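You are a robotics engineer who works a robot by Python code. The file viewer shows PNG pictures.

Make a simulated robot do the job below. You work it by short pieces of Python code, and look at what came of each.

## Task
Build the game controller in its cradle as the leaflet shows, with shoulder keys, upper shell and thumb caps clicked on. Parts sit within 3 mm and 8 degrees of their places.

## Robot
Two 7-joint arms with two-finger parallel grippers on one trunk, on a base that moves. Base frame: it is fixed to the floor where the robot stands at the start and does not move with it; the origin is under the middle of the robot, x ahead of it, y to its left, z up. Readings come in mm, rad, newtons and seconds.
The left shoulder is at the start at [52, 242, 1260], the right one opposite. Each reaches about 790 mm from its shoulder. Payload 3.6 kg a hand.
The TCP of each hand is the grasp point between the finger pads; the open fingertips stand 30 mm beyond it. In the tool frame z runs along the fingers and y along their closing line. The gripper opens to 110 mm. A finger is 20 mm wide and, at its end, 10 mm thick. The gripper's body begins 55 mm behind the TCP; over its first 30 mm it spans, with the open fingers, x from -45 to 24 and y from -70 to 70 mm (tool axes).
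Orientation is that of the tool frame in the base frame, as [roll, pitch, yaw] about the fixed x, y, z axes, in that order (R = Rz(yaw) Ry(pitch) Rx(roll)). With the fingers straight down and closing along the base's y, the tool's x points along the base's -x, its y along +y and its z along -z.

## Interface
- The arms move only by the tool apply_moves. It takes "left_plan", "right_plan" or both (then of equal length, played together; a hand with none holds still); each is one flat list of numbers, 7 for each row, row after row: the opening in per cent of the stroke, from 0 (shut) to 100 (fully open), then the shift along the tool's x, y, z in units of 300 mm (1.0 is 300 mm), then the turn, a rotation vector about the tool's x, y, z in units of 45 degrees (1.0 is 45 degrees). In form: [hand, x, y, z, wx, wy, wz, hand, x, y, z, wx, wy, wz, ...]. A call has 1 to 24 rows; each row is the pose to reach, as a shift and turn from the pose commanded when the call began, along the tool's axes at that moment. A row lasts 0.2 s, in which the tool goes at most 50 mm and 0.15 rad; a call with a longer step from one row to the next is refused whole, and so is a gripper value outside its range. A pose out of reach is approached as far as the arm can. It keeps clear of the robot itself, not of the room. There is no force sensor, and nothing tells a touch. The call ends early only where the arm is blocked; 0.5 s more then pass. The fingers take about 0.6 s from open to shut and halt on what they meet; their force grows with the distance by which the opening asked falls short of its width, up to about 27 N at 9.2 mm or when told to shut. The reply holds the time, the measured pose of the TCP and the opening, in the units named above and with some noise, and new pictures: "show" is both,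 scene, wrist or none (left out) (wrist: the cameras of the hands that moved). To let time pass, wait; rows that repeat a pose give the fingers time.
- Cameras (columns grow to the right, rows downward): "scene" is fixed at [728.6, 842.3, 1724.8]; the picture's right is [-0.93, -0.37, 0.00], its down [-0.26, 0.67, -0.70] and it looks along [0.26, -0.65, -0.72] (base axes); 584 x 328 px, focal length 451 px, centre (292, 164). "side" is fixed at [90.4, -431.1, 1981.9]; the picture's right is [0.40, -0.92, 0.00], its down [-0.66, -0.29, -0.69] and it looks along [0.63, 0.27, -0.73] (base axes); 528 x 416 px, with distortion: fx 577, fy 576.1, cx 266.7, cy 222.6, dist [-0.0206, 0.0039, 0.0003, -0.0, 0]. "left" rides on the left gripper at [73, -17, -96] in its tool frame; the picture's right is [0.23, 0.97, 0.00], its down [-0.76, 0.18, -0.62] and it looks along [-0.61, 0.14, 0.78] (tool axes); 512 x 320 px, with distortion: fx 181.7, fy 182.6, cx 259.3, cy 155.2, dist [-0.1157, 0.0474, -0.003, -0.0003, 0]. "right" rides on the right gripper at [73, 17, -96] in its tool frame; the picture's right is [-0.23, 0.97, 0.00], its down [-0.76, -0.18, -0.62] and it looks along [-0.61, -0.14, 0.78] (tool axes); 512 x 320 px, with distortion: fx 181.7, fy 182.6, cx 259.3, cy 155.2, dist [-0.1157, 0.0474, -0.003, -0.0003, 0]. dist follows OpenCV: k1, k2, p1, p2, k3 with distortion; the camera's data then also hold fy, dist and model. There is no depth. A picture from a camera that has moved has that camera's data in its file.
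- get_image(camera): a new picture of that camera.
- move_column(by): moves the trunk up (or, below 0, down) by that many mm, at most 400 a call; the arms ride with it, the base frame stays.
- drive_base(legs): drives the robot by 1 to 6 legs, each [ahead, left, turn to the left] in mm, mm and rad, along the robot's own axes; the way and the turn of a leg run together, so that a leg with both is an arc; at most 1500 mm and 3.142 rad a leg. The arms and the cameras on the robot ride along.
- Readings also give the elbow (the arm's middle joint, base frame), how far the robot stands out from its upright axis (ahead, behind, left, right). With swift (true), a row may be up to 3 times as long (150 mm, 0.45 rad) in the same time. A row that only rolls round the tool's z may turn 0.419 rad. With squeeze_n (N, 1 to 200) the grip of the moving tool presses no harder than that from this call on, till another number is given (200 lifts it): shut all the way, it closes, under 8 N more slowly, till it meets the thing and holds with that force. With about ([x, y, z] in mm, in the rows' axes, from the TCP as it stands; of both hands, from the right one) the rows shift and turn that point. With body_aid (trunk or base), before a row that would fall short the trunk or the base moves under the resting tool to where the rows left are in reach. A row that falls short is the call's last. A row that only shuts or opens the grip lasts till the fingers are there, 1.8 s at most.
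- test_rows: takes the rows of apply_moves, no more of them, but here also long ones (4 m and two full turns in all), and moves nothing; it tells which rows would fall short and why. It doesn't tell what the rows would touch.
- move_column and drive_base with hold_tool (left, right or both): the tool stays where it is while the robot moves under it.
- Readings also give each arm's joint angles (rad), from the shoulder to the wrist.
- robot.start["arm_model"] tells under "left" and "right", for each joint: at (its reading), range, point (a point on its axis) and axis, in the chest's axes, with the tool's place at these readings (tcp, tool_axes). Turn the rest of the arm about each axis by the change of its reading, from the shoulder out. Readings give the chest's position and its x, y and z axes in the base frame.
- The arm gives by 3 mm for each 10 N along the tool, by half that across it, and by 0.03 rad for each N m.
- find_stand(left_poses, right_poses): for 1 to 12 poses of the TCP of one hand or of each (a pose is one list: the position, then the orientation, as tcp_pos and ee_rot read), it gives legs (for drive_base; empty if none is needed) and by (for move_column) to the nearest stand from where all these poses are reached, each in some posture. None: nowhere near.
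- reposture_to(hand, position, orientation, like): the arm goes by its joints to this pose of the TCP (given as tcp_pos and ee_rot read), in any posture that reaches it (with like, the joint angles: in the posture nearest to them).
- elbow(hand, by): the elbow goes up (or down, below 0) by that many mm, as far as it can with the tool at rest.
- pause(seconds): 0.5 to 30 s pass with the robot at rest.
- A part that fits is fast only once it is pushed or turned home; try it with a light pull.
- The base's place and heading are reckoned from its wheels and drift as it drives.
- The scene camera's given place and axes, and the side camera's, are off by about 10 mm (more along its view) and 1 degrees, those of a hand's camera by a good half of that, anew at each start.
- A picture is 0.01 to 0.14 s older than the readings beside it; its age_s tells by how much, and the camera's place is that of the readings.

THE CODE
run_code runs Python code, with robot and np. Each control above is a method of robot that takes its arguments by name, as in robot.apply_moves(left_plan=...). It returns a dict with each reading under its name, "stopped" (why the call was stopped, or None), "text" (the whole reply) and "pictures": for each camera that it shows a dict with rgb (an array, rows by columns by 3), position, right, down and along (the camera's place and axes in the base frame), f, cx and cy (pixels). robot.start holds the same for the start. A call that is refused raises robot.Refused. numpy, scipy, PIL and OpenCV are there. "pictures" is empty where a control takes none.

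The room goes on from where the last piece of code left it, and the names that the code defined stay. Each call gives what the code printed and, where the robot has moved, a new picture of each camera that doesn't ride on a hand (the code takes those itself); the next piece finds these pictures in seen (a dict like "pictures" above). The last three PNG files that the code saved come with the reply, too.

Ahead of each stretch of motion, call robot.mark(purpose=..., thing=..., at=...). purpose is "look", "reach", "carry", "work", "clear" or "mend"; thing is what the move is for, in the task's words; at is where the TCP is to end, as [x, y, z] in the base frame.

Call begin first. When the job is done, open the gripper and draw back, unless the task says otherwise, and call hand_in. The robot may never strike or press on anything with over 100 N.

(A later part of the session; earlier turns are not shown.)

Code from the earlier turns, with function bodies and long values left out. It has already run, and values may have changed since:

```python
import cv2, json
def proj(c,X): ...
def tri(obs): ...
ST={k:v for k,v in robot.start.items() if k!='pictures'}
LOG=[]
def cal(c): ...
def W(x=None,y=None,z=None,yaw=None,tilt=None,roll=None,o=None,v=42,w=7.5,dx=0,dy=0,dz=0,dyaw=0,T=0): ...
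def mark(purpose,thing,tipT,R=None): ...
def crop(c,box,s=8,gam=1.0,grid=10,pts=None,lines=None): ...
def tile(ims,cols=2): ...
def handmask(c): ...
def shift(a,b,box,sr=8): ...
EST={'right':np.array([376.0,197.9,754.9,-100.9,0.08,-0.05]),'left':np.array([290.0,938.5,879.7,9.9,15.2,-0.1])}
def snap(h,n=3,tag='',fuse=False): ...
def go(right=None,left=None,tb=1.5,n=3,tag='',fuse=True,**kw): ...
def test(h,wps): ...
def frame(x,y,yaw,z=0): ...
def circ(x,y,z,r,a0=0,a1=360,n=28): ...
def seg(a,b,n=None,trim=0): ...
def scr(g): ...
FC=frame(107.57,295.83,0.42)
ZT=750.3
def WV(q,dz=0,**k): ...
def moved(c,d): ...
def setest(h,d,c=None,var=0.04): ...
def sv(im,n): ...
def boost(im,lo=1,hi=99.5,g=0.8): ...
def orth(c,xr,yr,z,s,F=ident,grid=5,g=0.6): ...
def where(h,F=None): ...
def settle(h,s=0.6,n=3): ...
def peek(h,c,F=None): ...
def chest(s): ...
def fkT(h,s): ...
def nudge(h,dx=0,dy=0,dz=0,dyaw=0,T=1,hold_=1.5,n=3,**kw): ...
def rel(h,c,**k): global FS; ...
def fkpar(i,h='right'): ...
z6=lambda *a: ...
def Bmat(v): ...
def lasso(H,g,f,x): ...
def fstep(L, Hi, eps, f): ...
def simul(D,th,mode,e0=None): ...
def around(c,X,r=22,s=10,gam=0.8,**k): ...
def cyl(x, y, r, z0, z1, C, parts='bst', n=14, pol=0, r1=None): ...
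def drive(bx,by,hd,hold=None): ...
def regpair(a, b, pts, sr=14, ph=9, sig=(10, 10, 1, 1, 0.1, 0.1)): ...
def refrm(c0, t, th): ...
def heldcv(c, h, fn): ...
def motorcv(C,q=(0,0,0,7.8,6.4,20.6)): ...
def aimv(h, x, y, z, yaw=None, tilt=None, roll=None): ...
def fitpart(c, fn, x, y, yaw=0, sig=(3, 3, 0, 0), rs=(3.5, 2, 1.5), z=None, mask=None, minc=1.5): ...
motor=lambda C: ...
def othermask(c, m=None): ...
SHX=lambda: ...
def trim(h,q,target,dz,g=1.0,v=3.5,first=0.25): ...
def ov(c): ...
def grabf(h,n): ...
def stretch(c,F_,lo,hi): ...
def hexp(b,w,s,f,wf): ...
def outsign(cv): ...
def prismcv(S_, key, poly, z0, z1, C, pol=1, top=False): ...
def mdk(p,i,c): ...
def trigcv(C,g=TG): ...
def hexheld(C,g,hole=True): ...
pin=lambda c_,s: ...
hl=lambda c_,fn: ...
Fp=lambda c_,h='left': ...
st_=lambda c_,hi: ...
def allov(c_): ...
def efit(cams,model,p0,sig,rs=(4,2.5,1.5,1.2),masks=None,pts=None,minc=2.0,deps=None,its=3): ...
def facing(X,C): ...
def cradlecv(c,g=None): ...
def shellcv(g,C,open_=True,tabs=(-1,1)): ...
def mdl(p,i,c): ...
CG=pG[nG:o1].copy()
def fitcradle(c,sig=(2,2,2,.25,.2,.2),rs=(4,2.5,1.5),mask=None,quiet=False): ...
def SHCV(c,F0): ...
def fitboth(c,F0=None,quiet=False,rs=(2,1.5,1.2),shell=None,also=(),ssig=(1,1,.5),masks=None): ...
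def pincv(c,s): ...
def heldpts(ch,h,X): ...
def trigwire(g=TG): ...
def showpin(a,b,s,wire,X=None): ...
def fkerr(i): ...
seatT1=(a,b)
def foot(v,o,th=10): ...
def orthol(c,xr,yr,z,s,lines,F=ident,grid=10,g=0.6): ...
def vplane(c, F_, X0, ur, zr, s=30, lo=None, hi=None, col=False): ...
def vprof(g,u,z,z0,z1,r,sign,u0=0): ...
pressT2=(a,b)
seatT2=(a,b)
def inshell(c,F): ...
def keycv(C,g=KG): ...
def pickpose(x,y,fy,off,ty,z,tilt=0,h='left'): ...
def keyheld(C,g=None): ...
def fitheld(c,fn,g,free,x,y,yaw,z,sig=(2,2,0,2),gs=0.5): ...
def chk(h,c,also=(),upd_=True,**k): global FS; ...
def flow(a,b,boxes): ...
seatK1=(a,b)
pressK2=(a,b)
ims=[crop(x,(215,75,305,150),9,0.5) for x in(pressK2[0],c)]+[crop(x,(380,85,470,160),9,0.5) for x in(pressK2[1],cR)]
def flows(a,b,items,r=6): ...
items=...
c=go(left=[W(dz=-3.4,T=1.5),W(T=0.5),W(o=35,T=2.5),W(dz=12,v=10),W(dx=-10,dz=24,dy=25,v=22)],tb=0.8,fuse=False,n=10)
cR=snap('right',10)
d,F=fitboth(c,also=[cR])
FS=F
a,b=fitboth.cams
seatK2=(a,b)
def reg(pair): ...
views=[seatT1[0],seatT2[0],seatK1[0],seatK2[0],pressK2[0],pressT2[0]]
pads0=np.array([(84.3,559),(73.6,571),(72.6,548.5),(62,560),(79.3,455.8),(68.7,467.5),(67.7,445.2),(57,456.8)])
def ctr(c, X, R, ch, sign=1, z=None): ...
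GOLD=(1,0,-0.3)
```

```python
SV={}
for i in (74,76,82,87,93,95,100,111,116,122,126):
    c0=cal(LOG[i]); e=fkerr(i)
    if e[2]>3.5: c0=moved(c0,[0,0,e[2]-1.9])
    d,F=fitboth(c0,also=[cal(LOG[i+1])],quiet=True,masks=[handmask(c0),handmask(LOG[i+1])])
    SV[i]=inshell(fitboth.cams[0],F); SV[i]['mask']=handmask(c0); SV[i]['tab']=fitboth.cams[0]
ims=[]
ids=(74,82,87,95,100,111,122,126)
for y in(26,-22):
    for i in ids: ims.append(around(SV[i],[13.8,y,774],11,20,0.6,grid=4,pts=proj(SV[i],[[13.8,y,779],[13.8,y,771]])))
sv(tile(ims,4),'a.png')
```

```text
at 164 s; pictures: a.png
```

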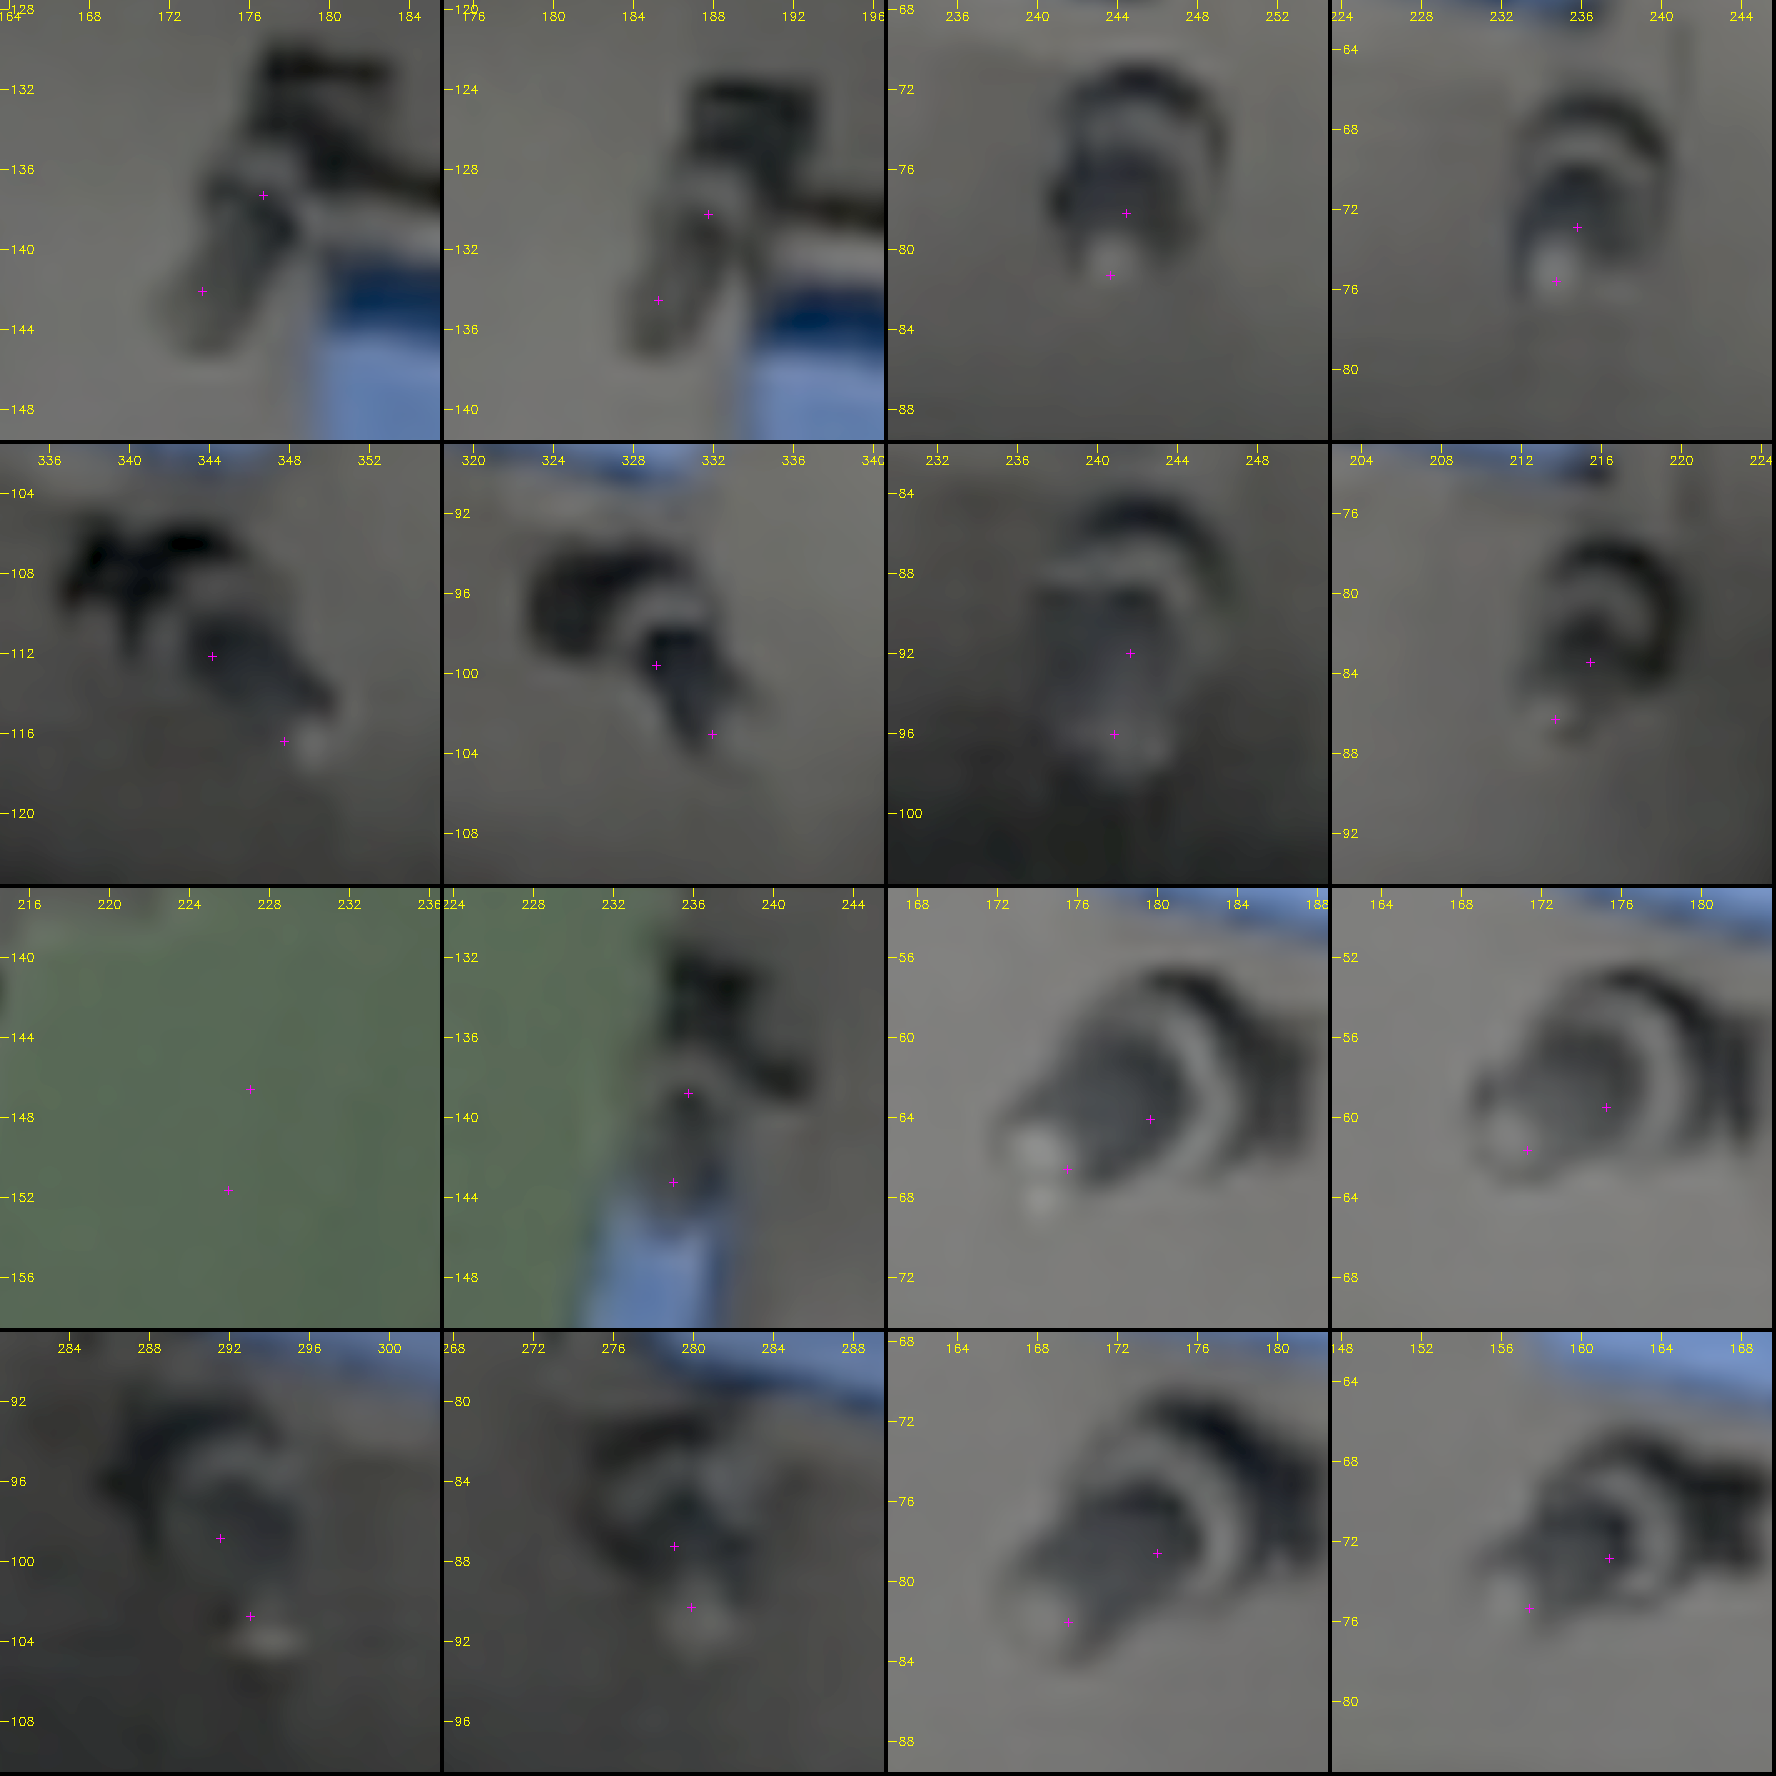

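```python
oL={74:(173.4,143.0),82:(185.3,135.3),87:(243.7,80.5),95:(234.6,74.9),100:(349.3,116.4),122:(240.8,96.5),126:(213.7,86.0)}
oR={87:(174.2,65.5),95:(170.4,60.7),100:(293.7,103.4),111:(280.2,91.0),122:(168.2,81.7),126:(156.2,74.7),82:(235.0,144.2)}
for o in(oL,oR): print(*tri([(SV[i],np.array(u)) for i,u in o.items()]))
def bpcv(g,C):
    cv=[]
    for x,y in(g[0:2],g[2:4]):
        a=cyl(x,y,g[4],g[5],g[5],C,'n',n=9)[0][0]; cv.append((a,-1,1.))
        cv+=[(a,1,1.) for a,_ in cyl(x,y,g[6],g[5],g[7],C,'b',n=9)]
        cv+=[(a,1,1.) for a,_ in cyl(x,y,g[6],g[5]+2,g[7],C,'s')]
    return cv
ids=(74,82,87,95,100,111,116,122,126); cs=[SV[i] for i in ids]
BP=efit(cs,lambda q,i,c:(c,bpcv(q,c['position'])),[13.4,26.2,13.4,-22,3.4,770.3,2.1,778],[1,1,1,1,.5,1.5,.4,0],rs=(1.8,1.4,1.2),masks=[c['mask'] for c in cs],minc=1.0)
print(BP,efit.sd,efit.info)
ims=[]
for y in(26,-22):
    for k,i in enumerate(ids[1:]): ims.append(around(SV[i],[13.8,y,774],10,20,0.6,grid=0,lines=efit.lines[k+1]))
sv(tile(ims,4),'a.png')
```

```text
[ 13.28  26.04 779.91] [array([-0.2,  0.1]), array([-0.4,  0.2]), array([0. , 0.4]), array([0.1, 0.3]), array([-0.8, -0.1]), array([ 0.1, -0.7]), array([-0.1,  0. ])]
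[ 13.26 -22.11 780.49] [array([0.3, 0.7]), array([-0.1,  0.6]), array([-0.3, -0.6]), array([-0.1, -0.8]), array([0.2, 0.2]), array([0.2, 0.4]), array([-0.2,  0.4])]
[ 13.02  25.93  12.76 -21.96   3.71 772.59   2.03 778.  ] [0.04 0.03 0.04 0.04 0.05 0.1  0.02 0.  ] n=452 med=0.21px
at 164 s; pictures: a.png
```

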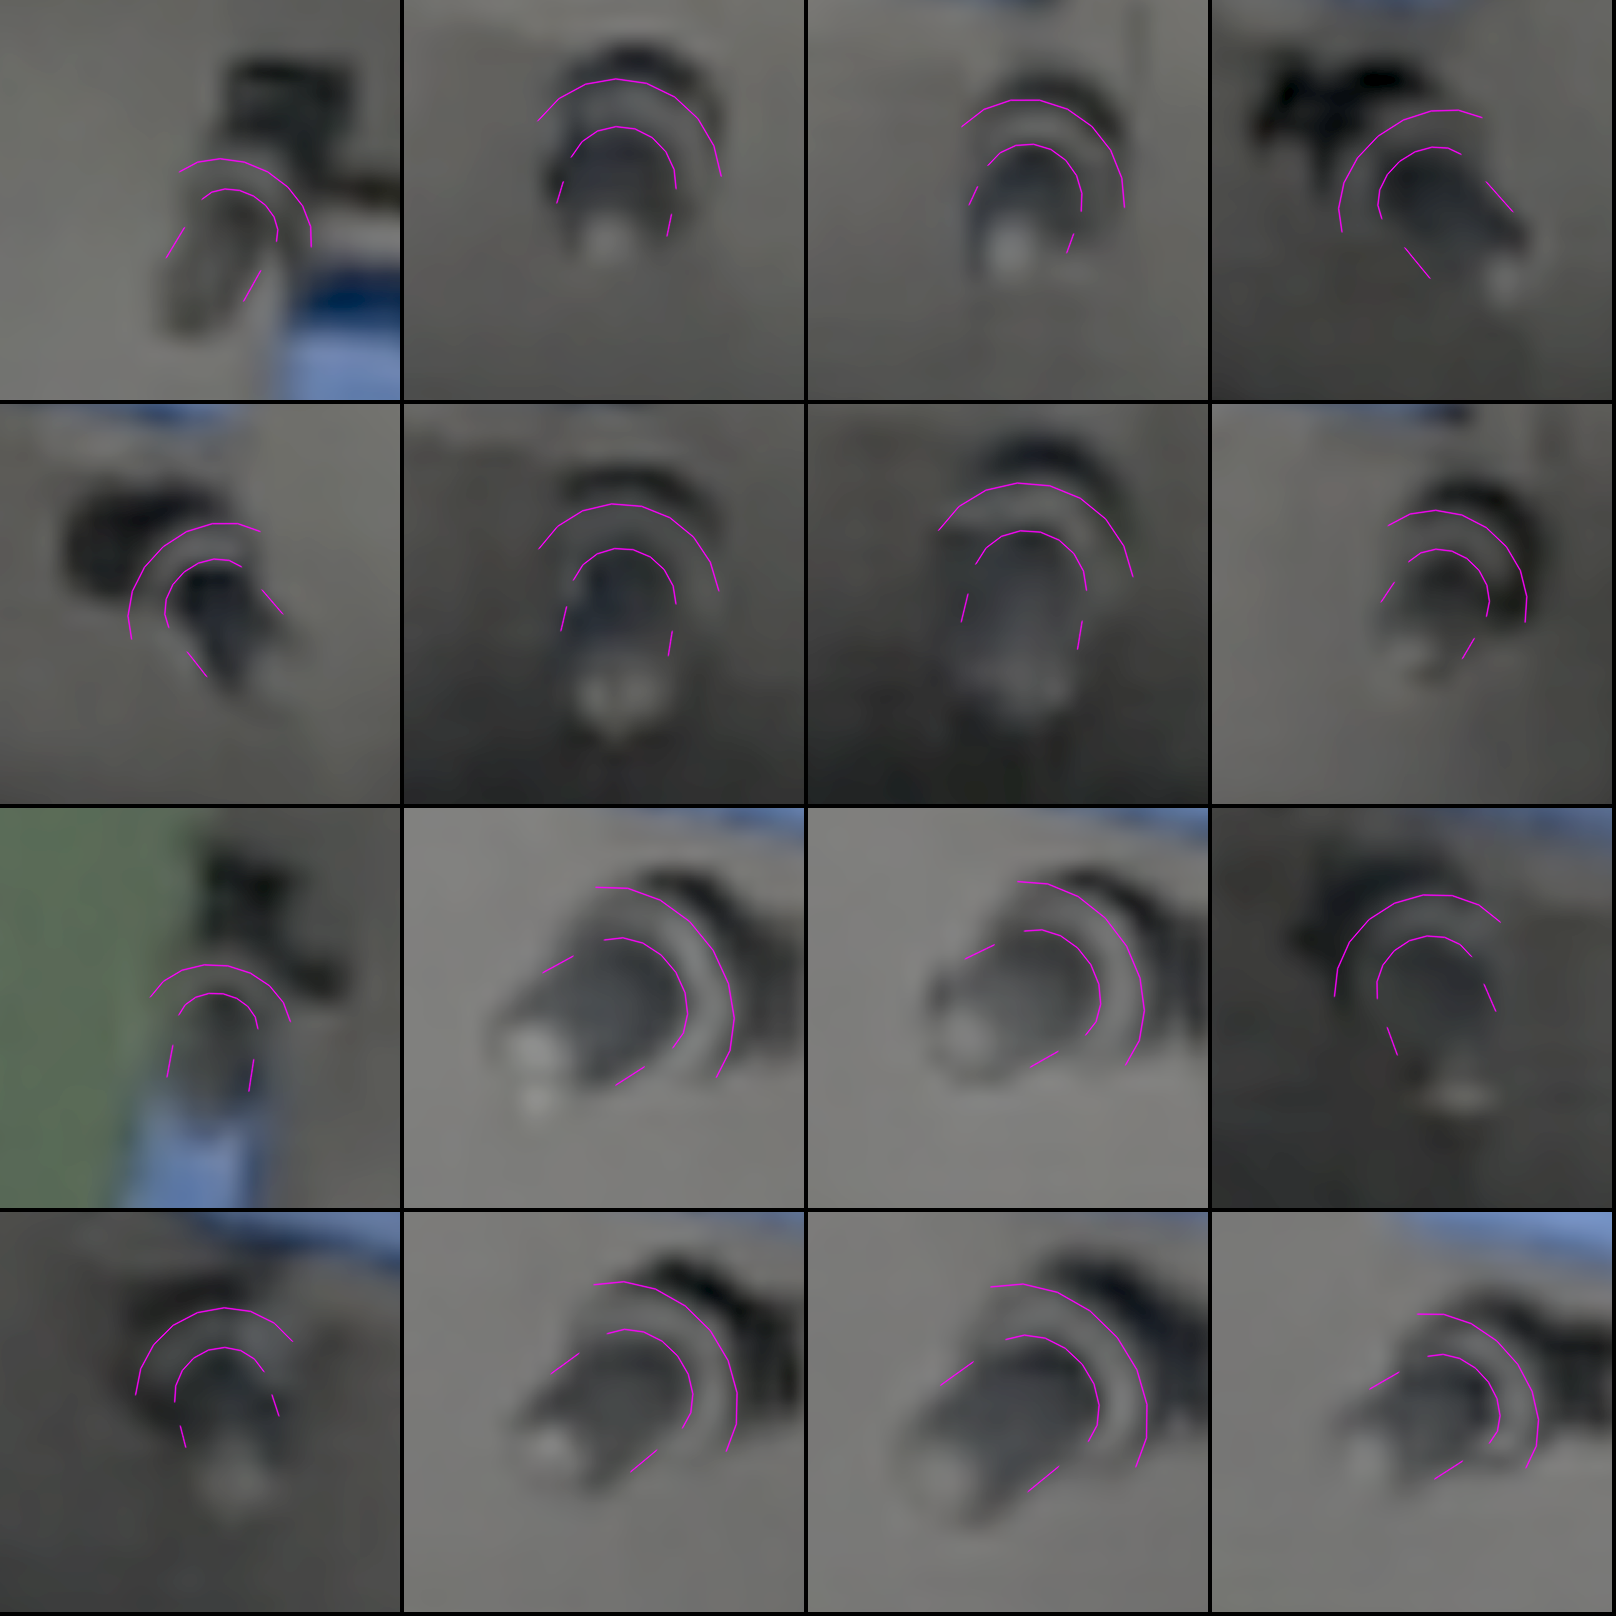

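```python
BPIN=np.array([[13.05,26.0,780.3],[13.05,-22.0,780.3]])
FB=frame(61.6,510.5,-2.6); ZB=749.3
pk=pickpose(*FB([-14.5,0,0])[:2],0,0,-2.6,ZB+1.5)
wps=[W(pk[0]+25,pk[1]-35,800,pk[3],0,0,o=74),WV(pk,26,v=25),WV(pk,20,v=4,T=1)]
r=test('left',wps+[WV(pk,0)]); print(pk); print({k:v for k,v in ST.items() if 'stand' in k or 'out' in k})
```

```text
left 9 every row is in reach
[ 47.14 511.81 750.8   -2.6    0.     0.  ]
{'stands out': [519.0, 322.0, 423.0, 506.0], "left joints allow a turn about the tool's z of": [5.236, -0.524], "right joints allow a turn about the tool's z of": [6.283, 0.0]}
at 164 s; pictures: scene, side
```

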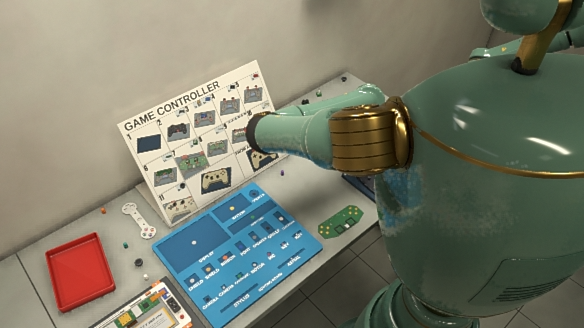

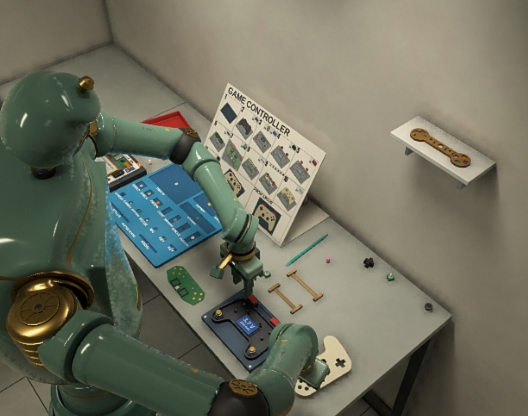

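```python
mark('reach','circuit board',pk)
c=go(left=wps,n=8); hoverB=c; print(fkerr(c['id']))
sv(crop(c,(130,50,390,200),7,0.7),'a.png'); sv(orth(c,(-45,45),(-85,85),ZB,10,F=FB,grid=10),'b.png')
```

```text
left #128 t=165.8 rows=9 est [ 46.87 511.82 770.72  -2.52   0.18  -0.07] meas-pred [-0.5   0.03 -0.15  0.14  0.31 -0.12] open 74.0 q [ 0.74  0.83 -1.61  2.26  1.14 -1.74  2.51] chz 1241.8
[-2.88 -0.71  1.93  0.07  0.36 -0.18]
at 166 s; pictures: scene, side, a.png, b.png
```

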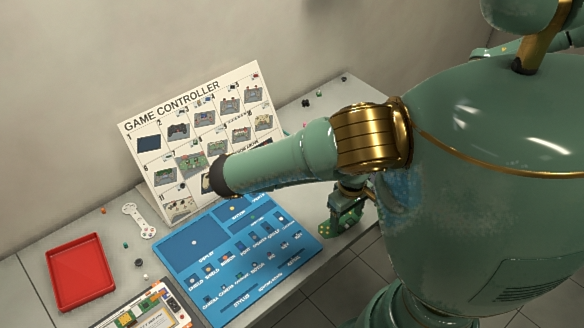

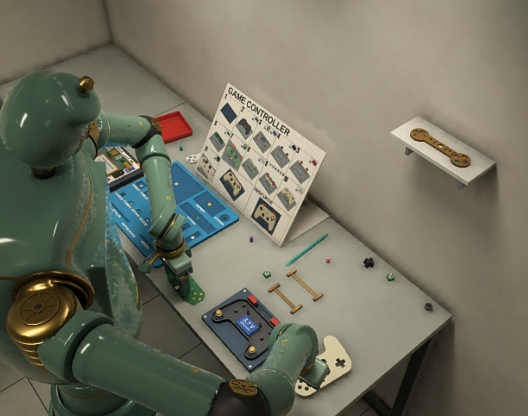

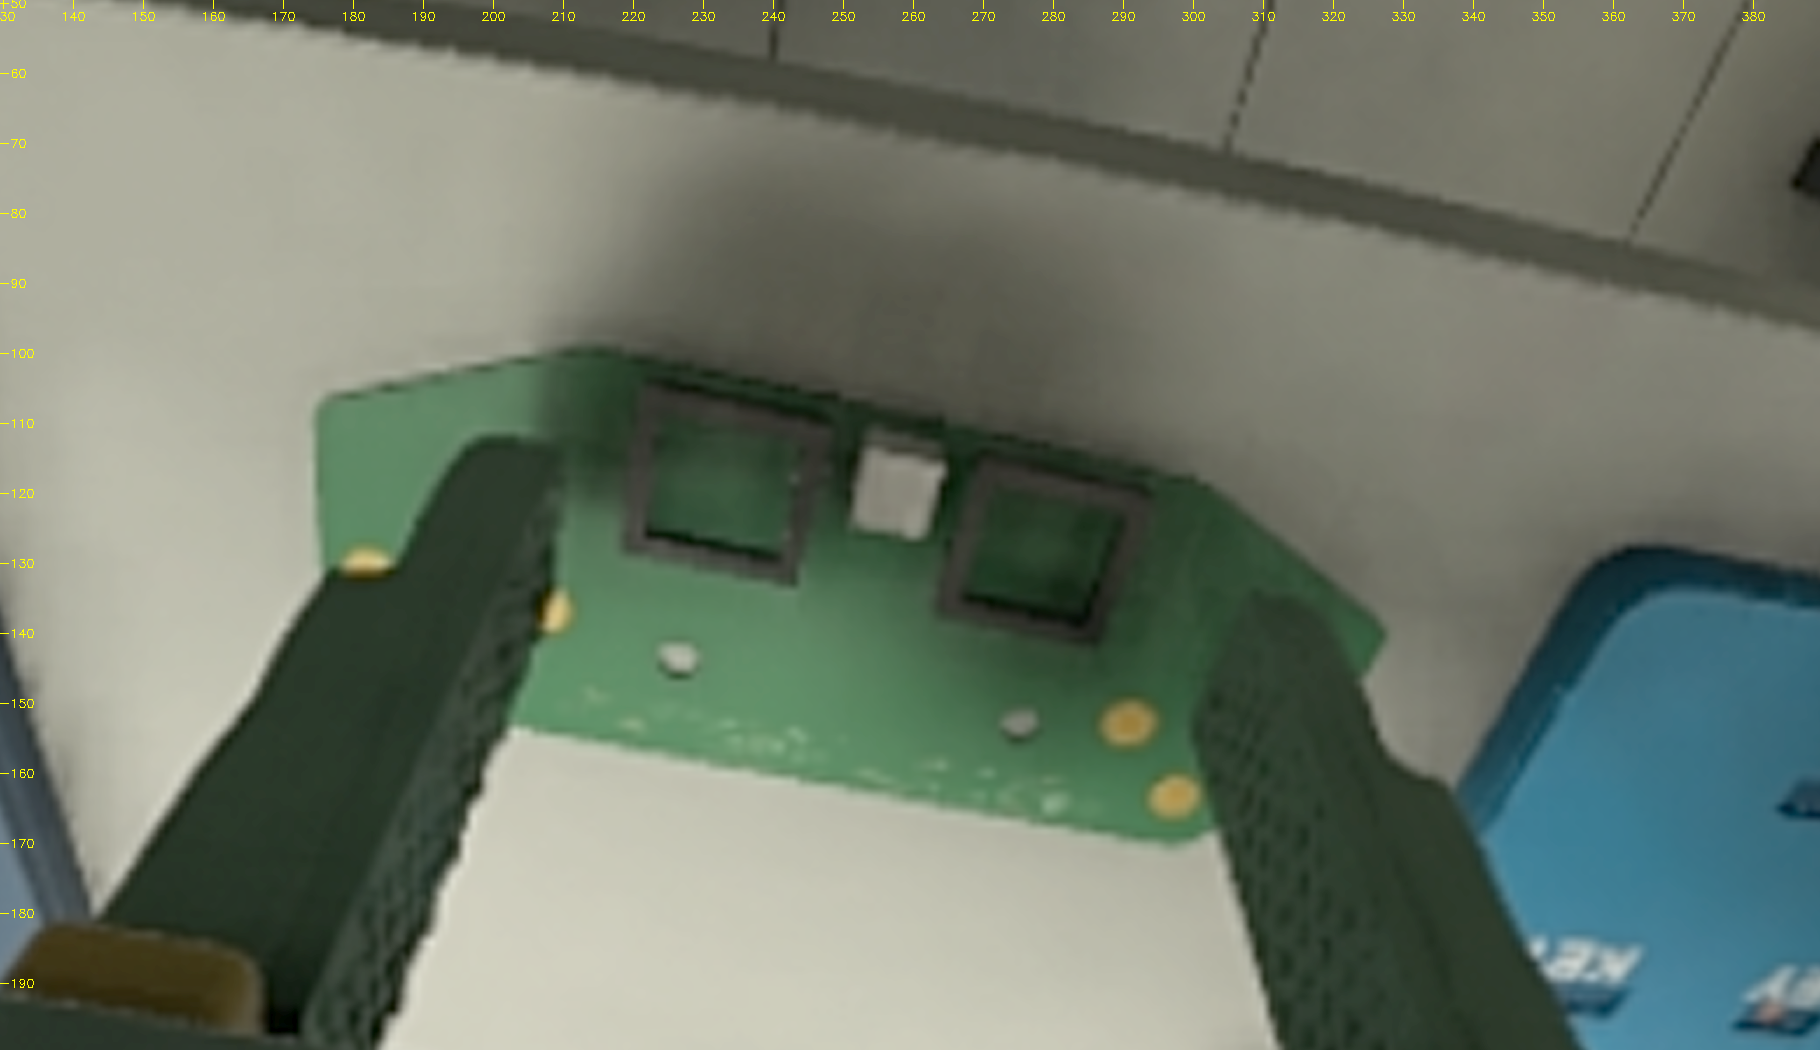

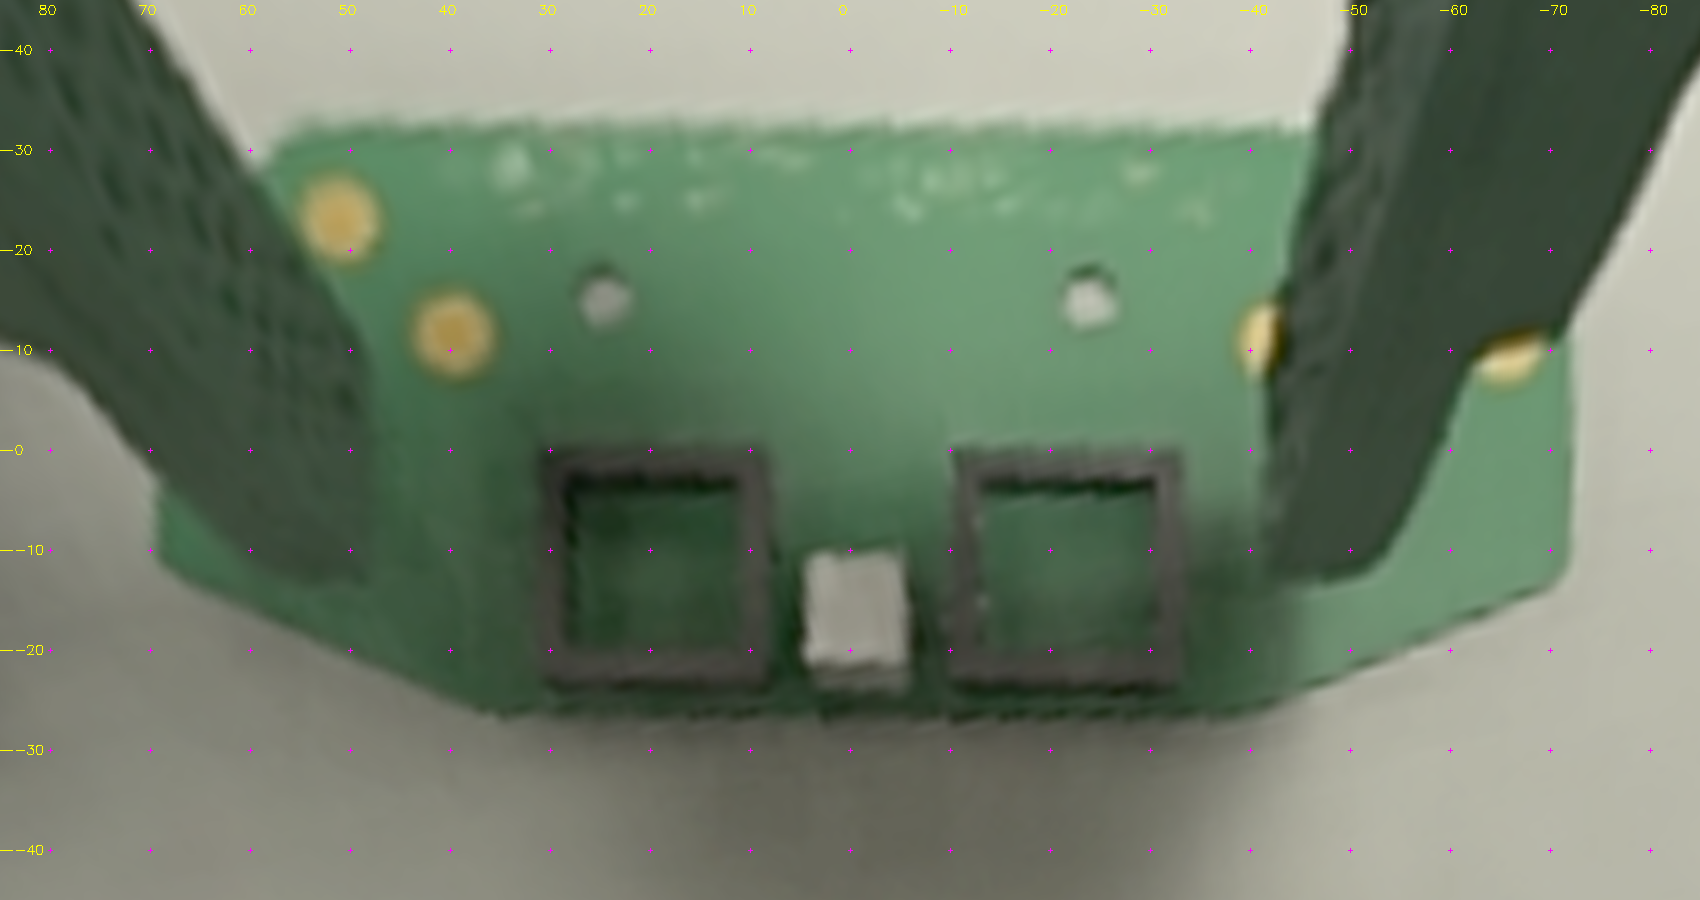

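```python
#      xf   yf   x1   yw   x2    yr   xr    t   rh  hx   hyL hyR  px  py  pd  pr  sx  sy  so  si  sh
BG=np.array([30.5,57,17,70,-13,38,-27.5,1.6,2.6,13.05,26,-22,9,52,11.3,4,-15,20,11.3,8.5,3.])
def rect4(x,y,hx,hy,z,n=9,t=1.2):
    P=[(x+hx,y-hy,z),(x+hx,y+hy,z),(x-hx,y+hy,z),(x-hx,y-hy,z)]; return [seg(P[k],P[(k+1)%4],n,t) for k in range(4)]
def boardcv(C,g=None,outl=True,holes=True,pads=True,socks=(1,-1),onlytop=False):
    g=BG if g is None else g; xf,yf,x1,yw,x2,yr,xr,t,rh,hx,hl,hr,px,py,pd,pr,sx,sy,so,si,sh=g; cv=[]
    if outl:
        P=[(xf,-yf),(xf,yf),(x1,yw),(x2,yw),(xr,yr),(xr,-yr),(x2,-yw),(x1,-yw)]
        for k,n in enumerate((50,7,12,14,34,14,12,7)):
            e=seg((*P[k],0),(*P[(k+1)%8],0),n,2.5); f=facing(e,C).mean()
            if f>0 and not onlytop: e=e-[0,0,t]
            cv.append((e,0,1. if f<0 else 0.5))
    if holes:
        for y in(hl,hr):
            a=np.degrees(np.arctan2(C[1]-y,C[0]-hx)); cv.append((circ(hx,y,0,rh,a-75,a+75,9),0,1.)); cv.append((circ(hx,y,-t,rh,a+125,a+235,7),0,0.6))
    if pads:
        for s in(1,-1):
            for dx,dy in((1,0),(-1,0),(0,1),(0,-1)): cv.append((circ(px+dx*pd,s*py+dy*pd,0.1,pr,n=16),-1,1.))
    for s in socks:
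        for e in rect4(sx,s*sy,so,so,sh):
            f=facing(e,C).mean(); cv.append((e,0,1. if (f<0 or f>0.35) else 0.))
            cv.append((e-[0,0,sh],1,0.6*(f>0.35)))
        for e in rect4(sx,s*sy,si,si,sh):
            f=facing(e,C).mean(); cv.append((e,0,1. if (f>0 or f<-0.35) else 0.))
            cv.append((e-[0,0,sh],-1,0.6*(f<-0.35)))
    return cv
def tf(F,cv): return [(F(x[0]),)+tuple(x[1:]) for x in cv]
cs=[SV[i]['tab'] for i in(82,95,111,126,122,93)]+[hoverB]; nb=len(BG)
def mod(q,i,c):
    F_=frame(q[0],q[1],q[3],q[2]); return moved(c,q[4+nb+6*i:10+nb+6*i]),tf(F_,boardcv(FB0.inv(c['position']),q[4:4+nb]))
FB0=frame(61.6,510.5,-2.6,ZB); sg=np.full(nb,1.); sg[9]=0; sg[7]=0.3
p0=np.r_[61.6,510.5,ZB,-2.6,BG,np.zeros(6*6),1.8,1.2,0,0,0,0]
sig=np.r_[2,2,1.5,1,sg,[.1,.1,.1,.04,.04,.04]*6,2,2,2,.25,.25,.25]
deps=[list(range(4+nb))+list(range(4+nb+6*i,10+nb+6*i)) for i in range(7)]
pB=efit(cs,mod,p0,sig,rs=(3,2,1.5,1.2),deps=deps,minc=1.5)
print(pB[:4],pB[4:4+nb],efit.sd[:4+nb],pB[4+nb:].reshape(-1,6),efit.info,sep='\n')
sv(tile([crop(cs[6],(160,80,350,190),9,0.7,grid=0,lines=efit.lines[6]),crop(cs[3],(330,0,512,110),9,0.7,grid=0,lines=efit.lines[3])],1),'a.png')
```

```text
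[ 61.69 510.54 749.18  -2.71]
[ 30.17  56.65  16.14  70.61 -14.01  38.53 -28.17   1.28   2.45  13.05  26.06 -22.29   9.05  52.39  11.36   3.32 -15.97  20.17  11.93   8.95   0.78]
[0.09 0.27 0.23 0.03 0.06 0.23 0.23 0.14 0.16 0.22 0.08 0.1  0.05 0.   0.1  0.09 0.05 0.09 0.02 0.01 0.07 0.05 0.05 0.04 0.06]
[[-0.02  0.   -0.01  0.   -0.02  0.03]
 [ 0.05  0.01  0.02 -0.01  0.    0.02]
 [-0.12  0.03  0.05  0.07 -0.03  0.04]
 [ 0.11  0.    0.01 -0.05  0.02 -0.01]
 [-0.12  0.01  0.01  0.05 -0.01  0.  ]
 [ 0.1  -0.06 -0.08 -0.02  0.03 -0.04]
 [-1.04  1.59 -0.96  0.19 -0.39 -0.06]]
n=1593 med=0.15px
at 166 s; pictures: a.png
```

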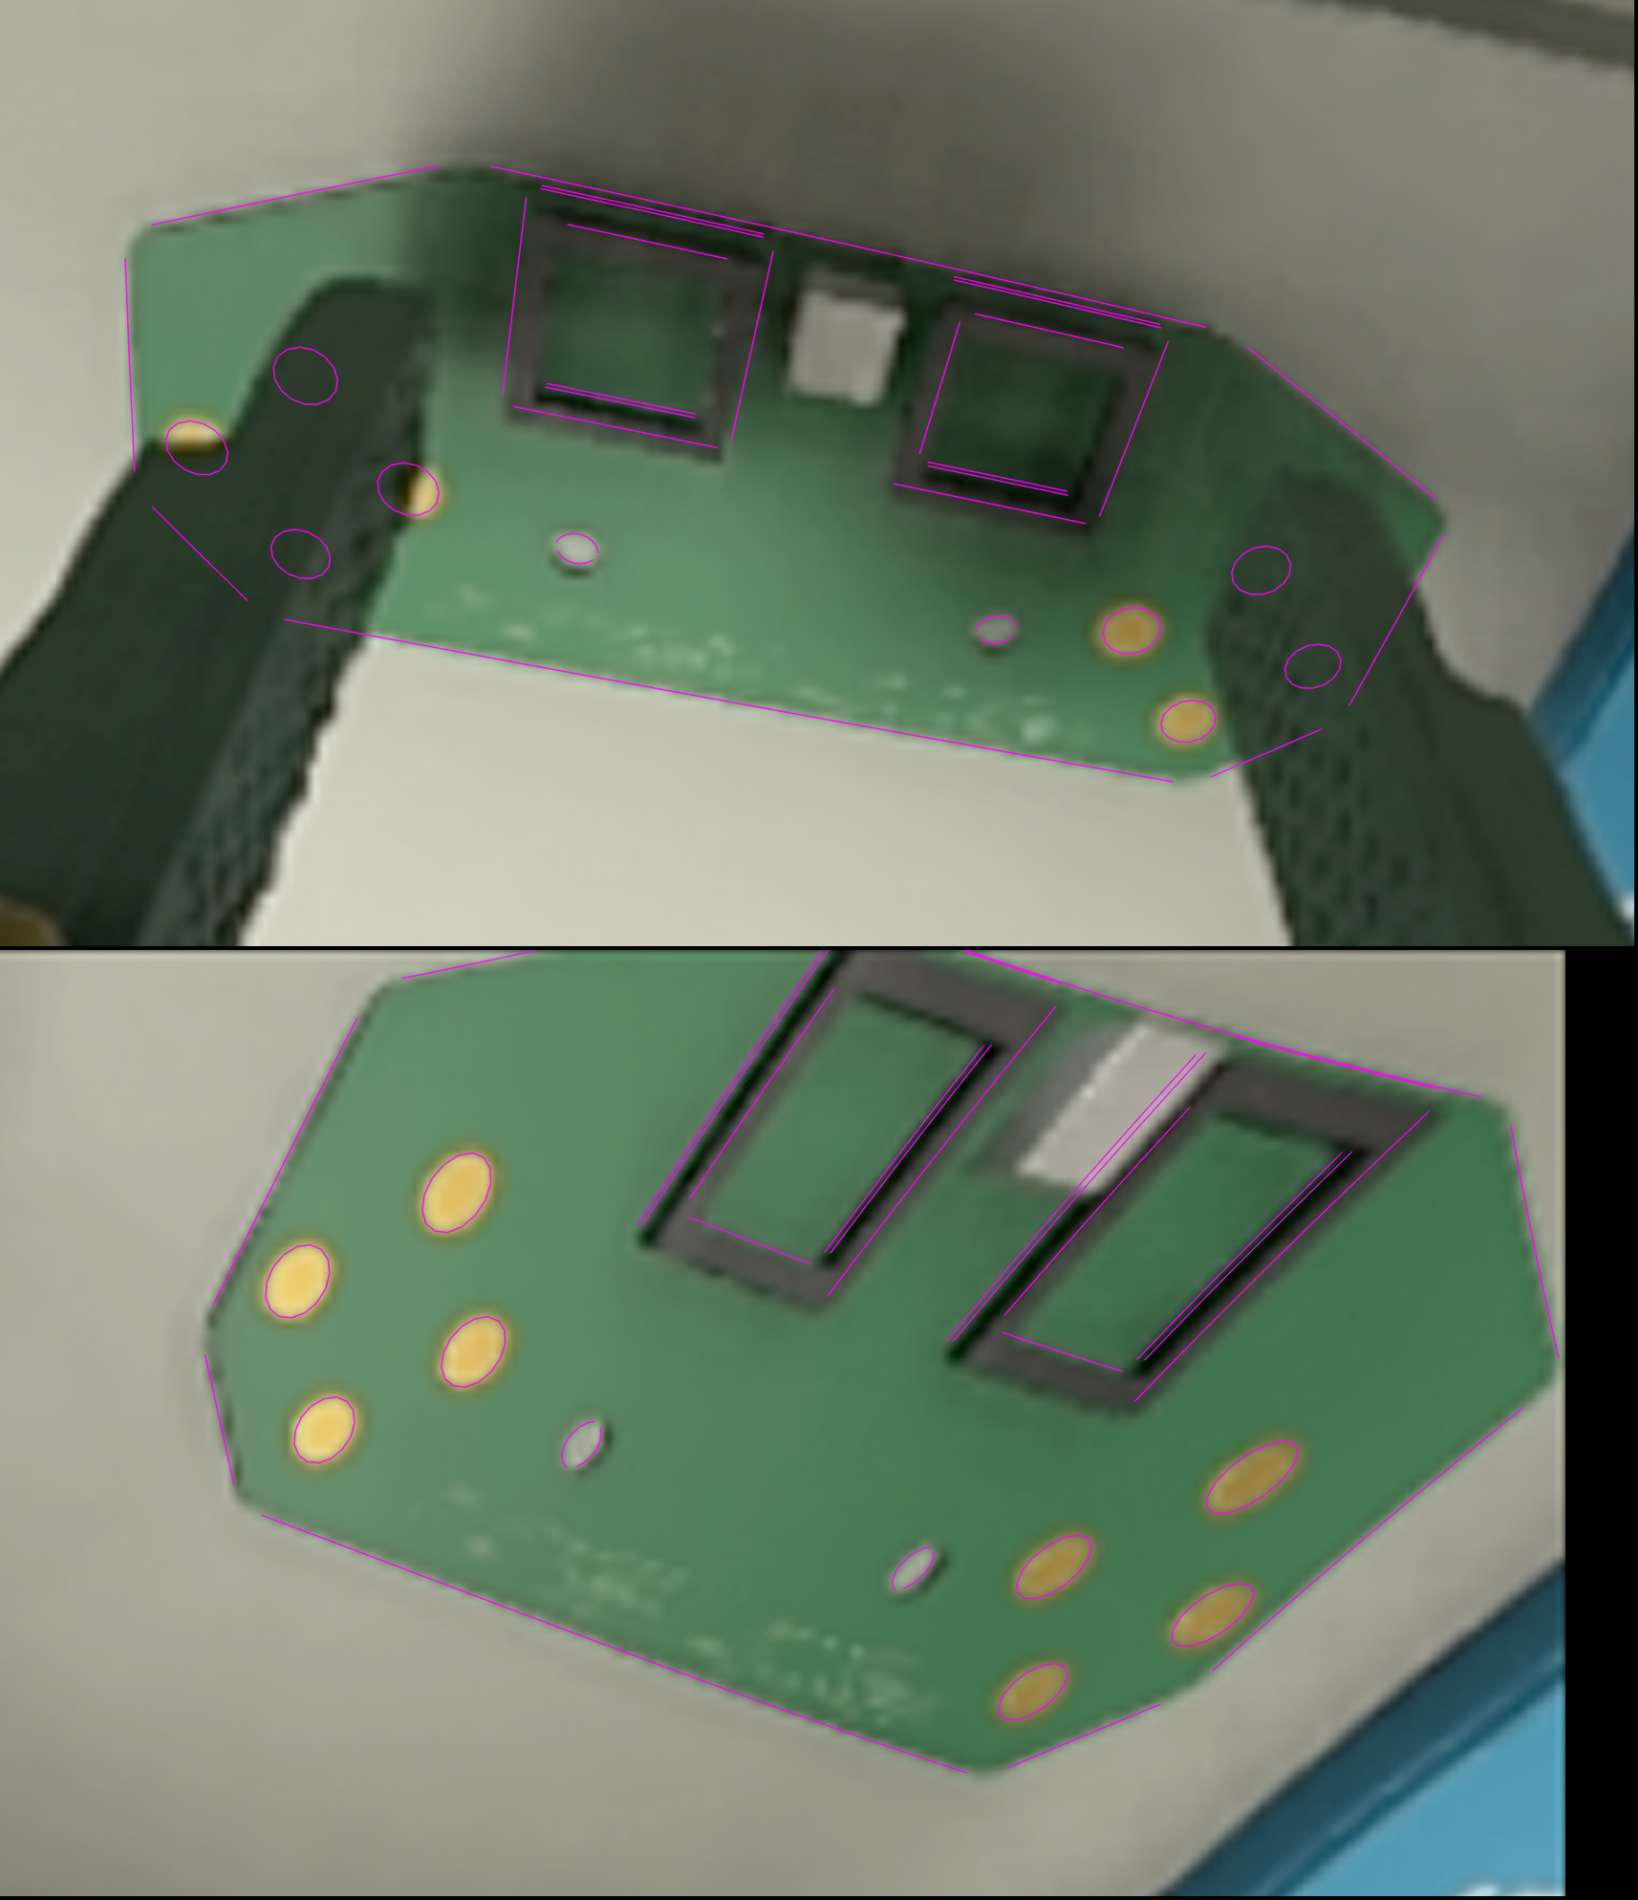

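```python
def sockcv(C,sx,y,so,si,sh,z0=0):
    cv=[]
    for e in rect4(sx,y,so,so,sh+z0):
        f=facing(e,C).mean(); cv.append((e,-1 if f>0 else 1,1. if (f<0 or f>0.35) else 0.))
        cv.append((e-[0,0,sh],1,0.4*(f>0.35)))
    for e in rect4(sx,y,si,si,sh+z0):
        f=facing(e,C).mean(); cv.append((e,-1 if f>0 else 1,1. if (f>0 or f<-0.35) else 0.))
        cv.append((e-[0,0,sh],-1,0.4*(f<-0.35)))
    return cv
_bcv=boardcv
def boardcv(C,g=None,socks=(1,-1),**k):
    g=BG if g is None else g; cv=_bcv(C,g,socks=(),**k)
    for s in socks: cv+=sockcv(C,g[16],s*g[17],g[18],g[19],g[20])
    return cv
p0=pB.copy(); p0[4+16:4+21]=[-15.3,20.1,11.4,8.6,3.2]
pB=efit(cs,mod,p0,sig,rs=(1.8,1.4,1.2),deps=deps,minc=1.0)
print(pB[:4],pB[4:4+nb],efit.sd[:4+nb],pB[4+nb:].reshape(-1,6)[-1],efit.info,sep='\n')
sv(tile([crop(cs[6],(200,90,310,160),14,0.6,grid=0,lines=efit.lines[6]),crop(cs[3],(390,0,500,70),14,0.6,grid=0,lines=efit.lines[3])],1),'a.png')
```

```text
[ 61.66 510.49 749.16  -2.73]
[ 30.18  56.59  16.12  70.51 -14.    38.4  -28.14   1.36   2.51  13.05  26.13 -22.22   9.07  52.35  11.35   3.32 -14.99  20.09  11.26   8.6    3.15]
[0.09 0.27 0.23 0.03 0.05 0.23 0.23 0.14 0.17 0.22 0.08 0.09 0.05 0.   0.1  0.08 0.05 0.09 0.02 0.01 0.07 0.04 0.04 0.04 0.05]
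[-1.46  1.7  -0.67  0.22 -0.29 -0.07]
n=1582 med=0.13px
at 166 s; pictures: a.png
```

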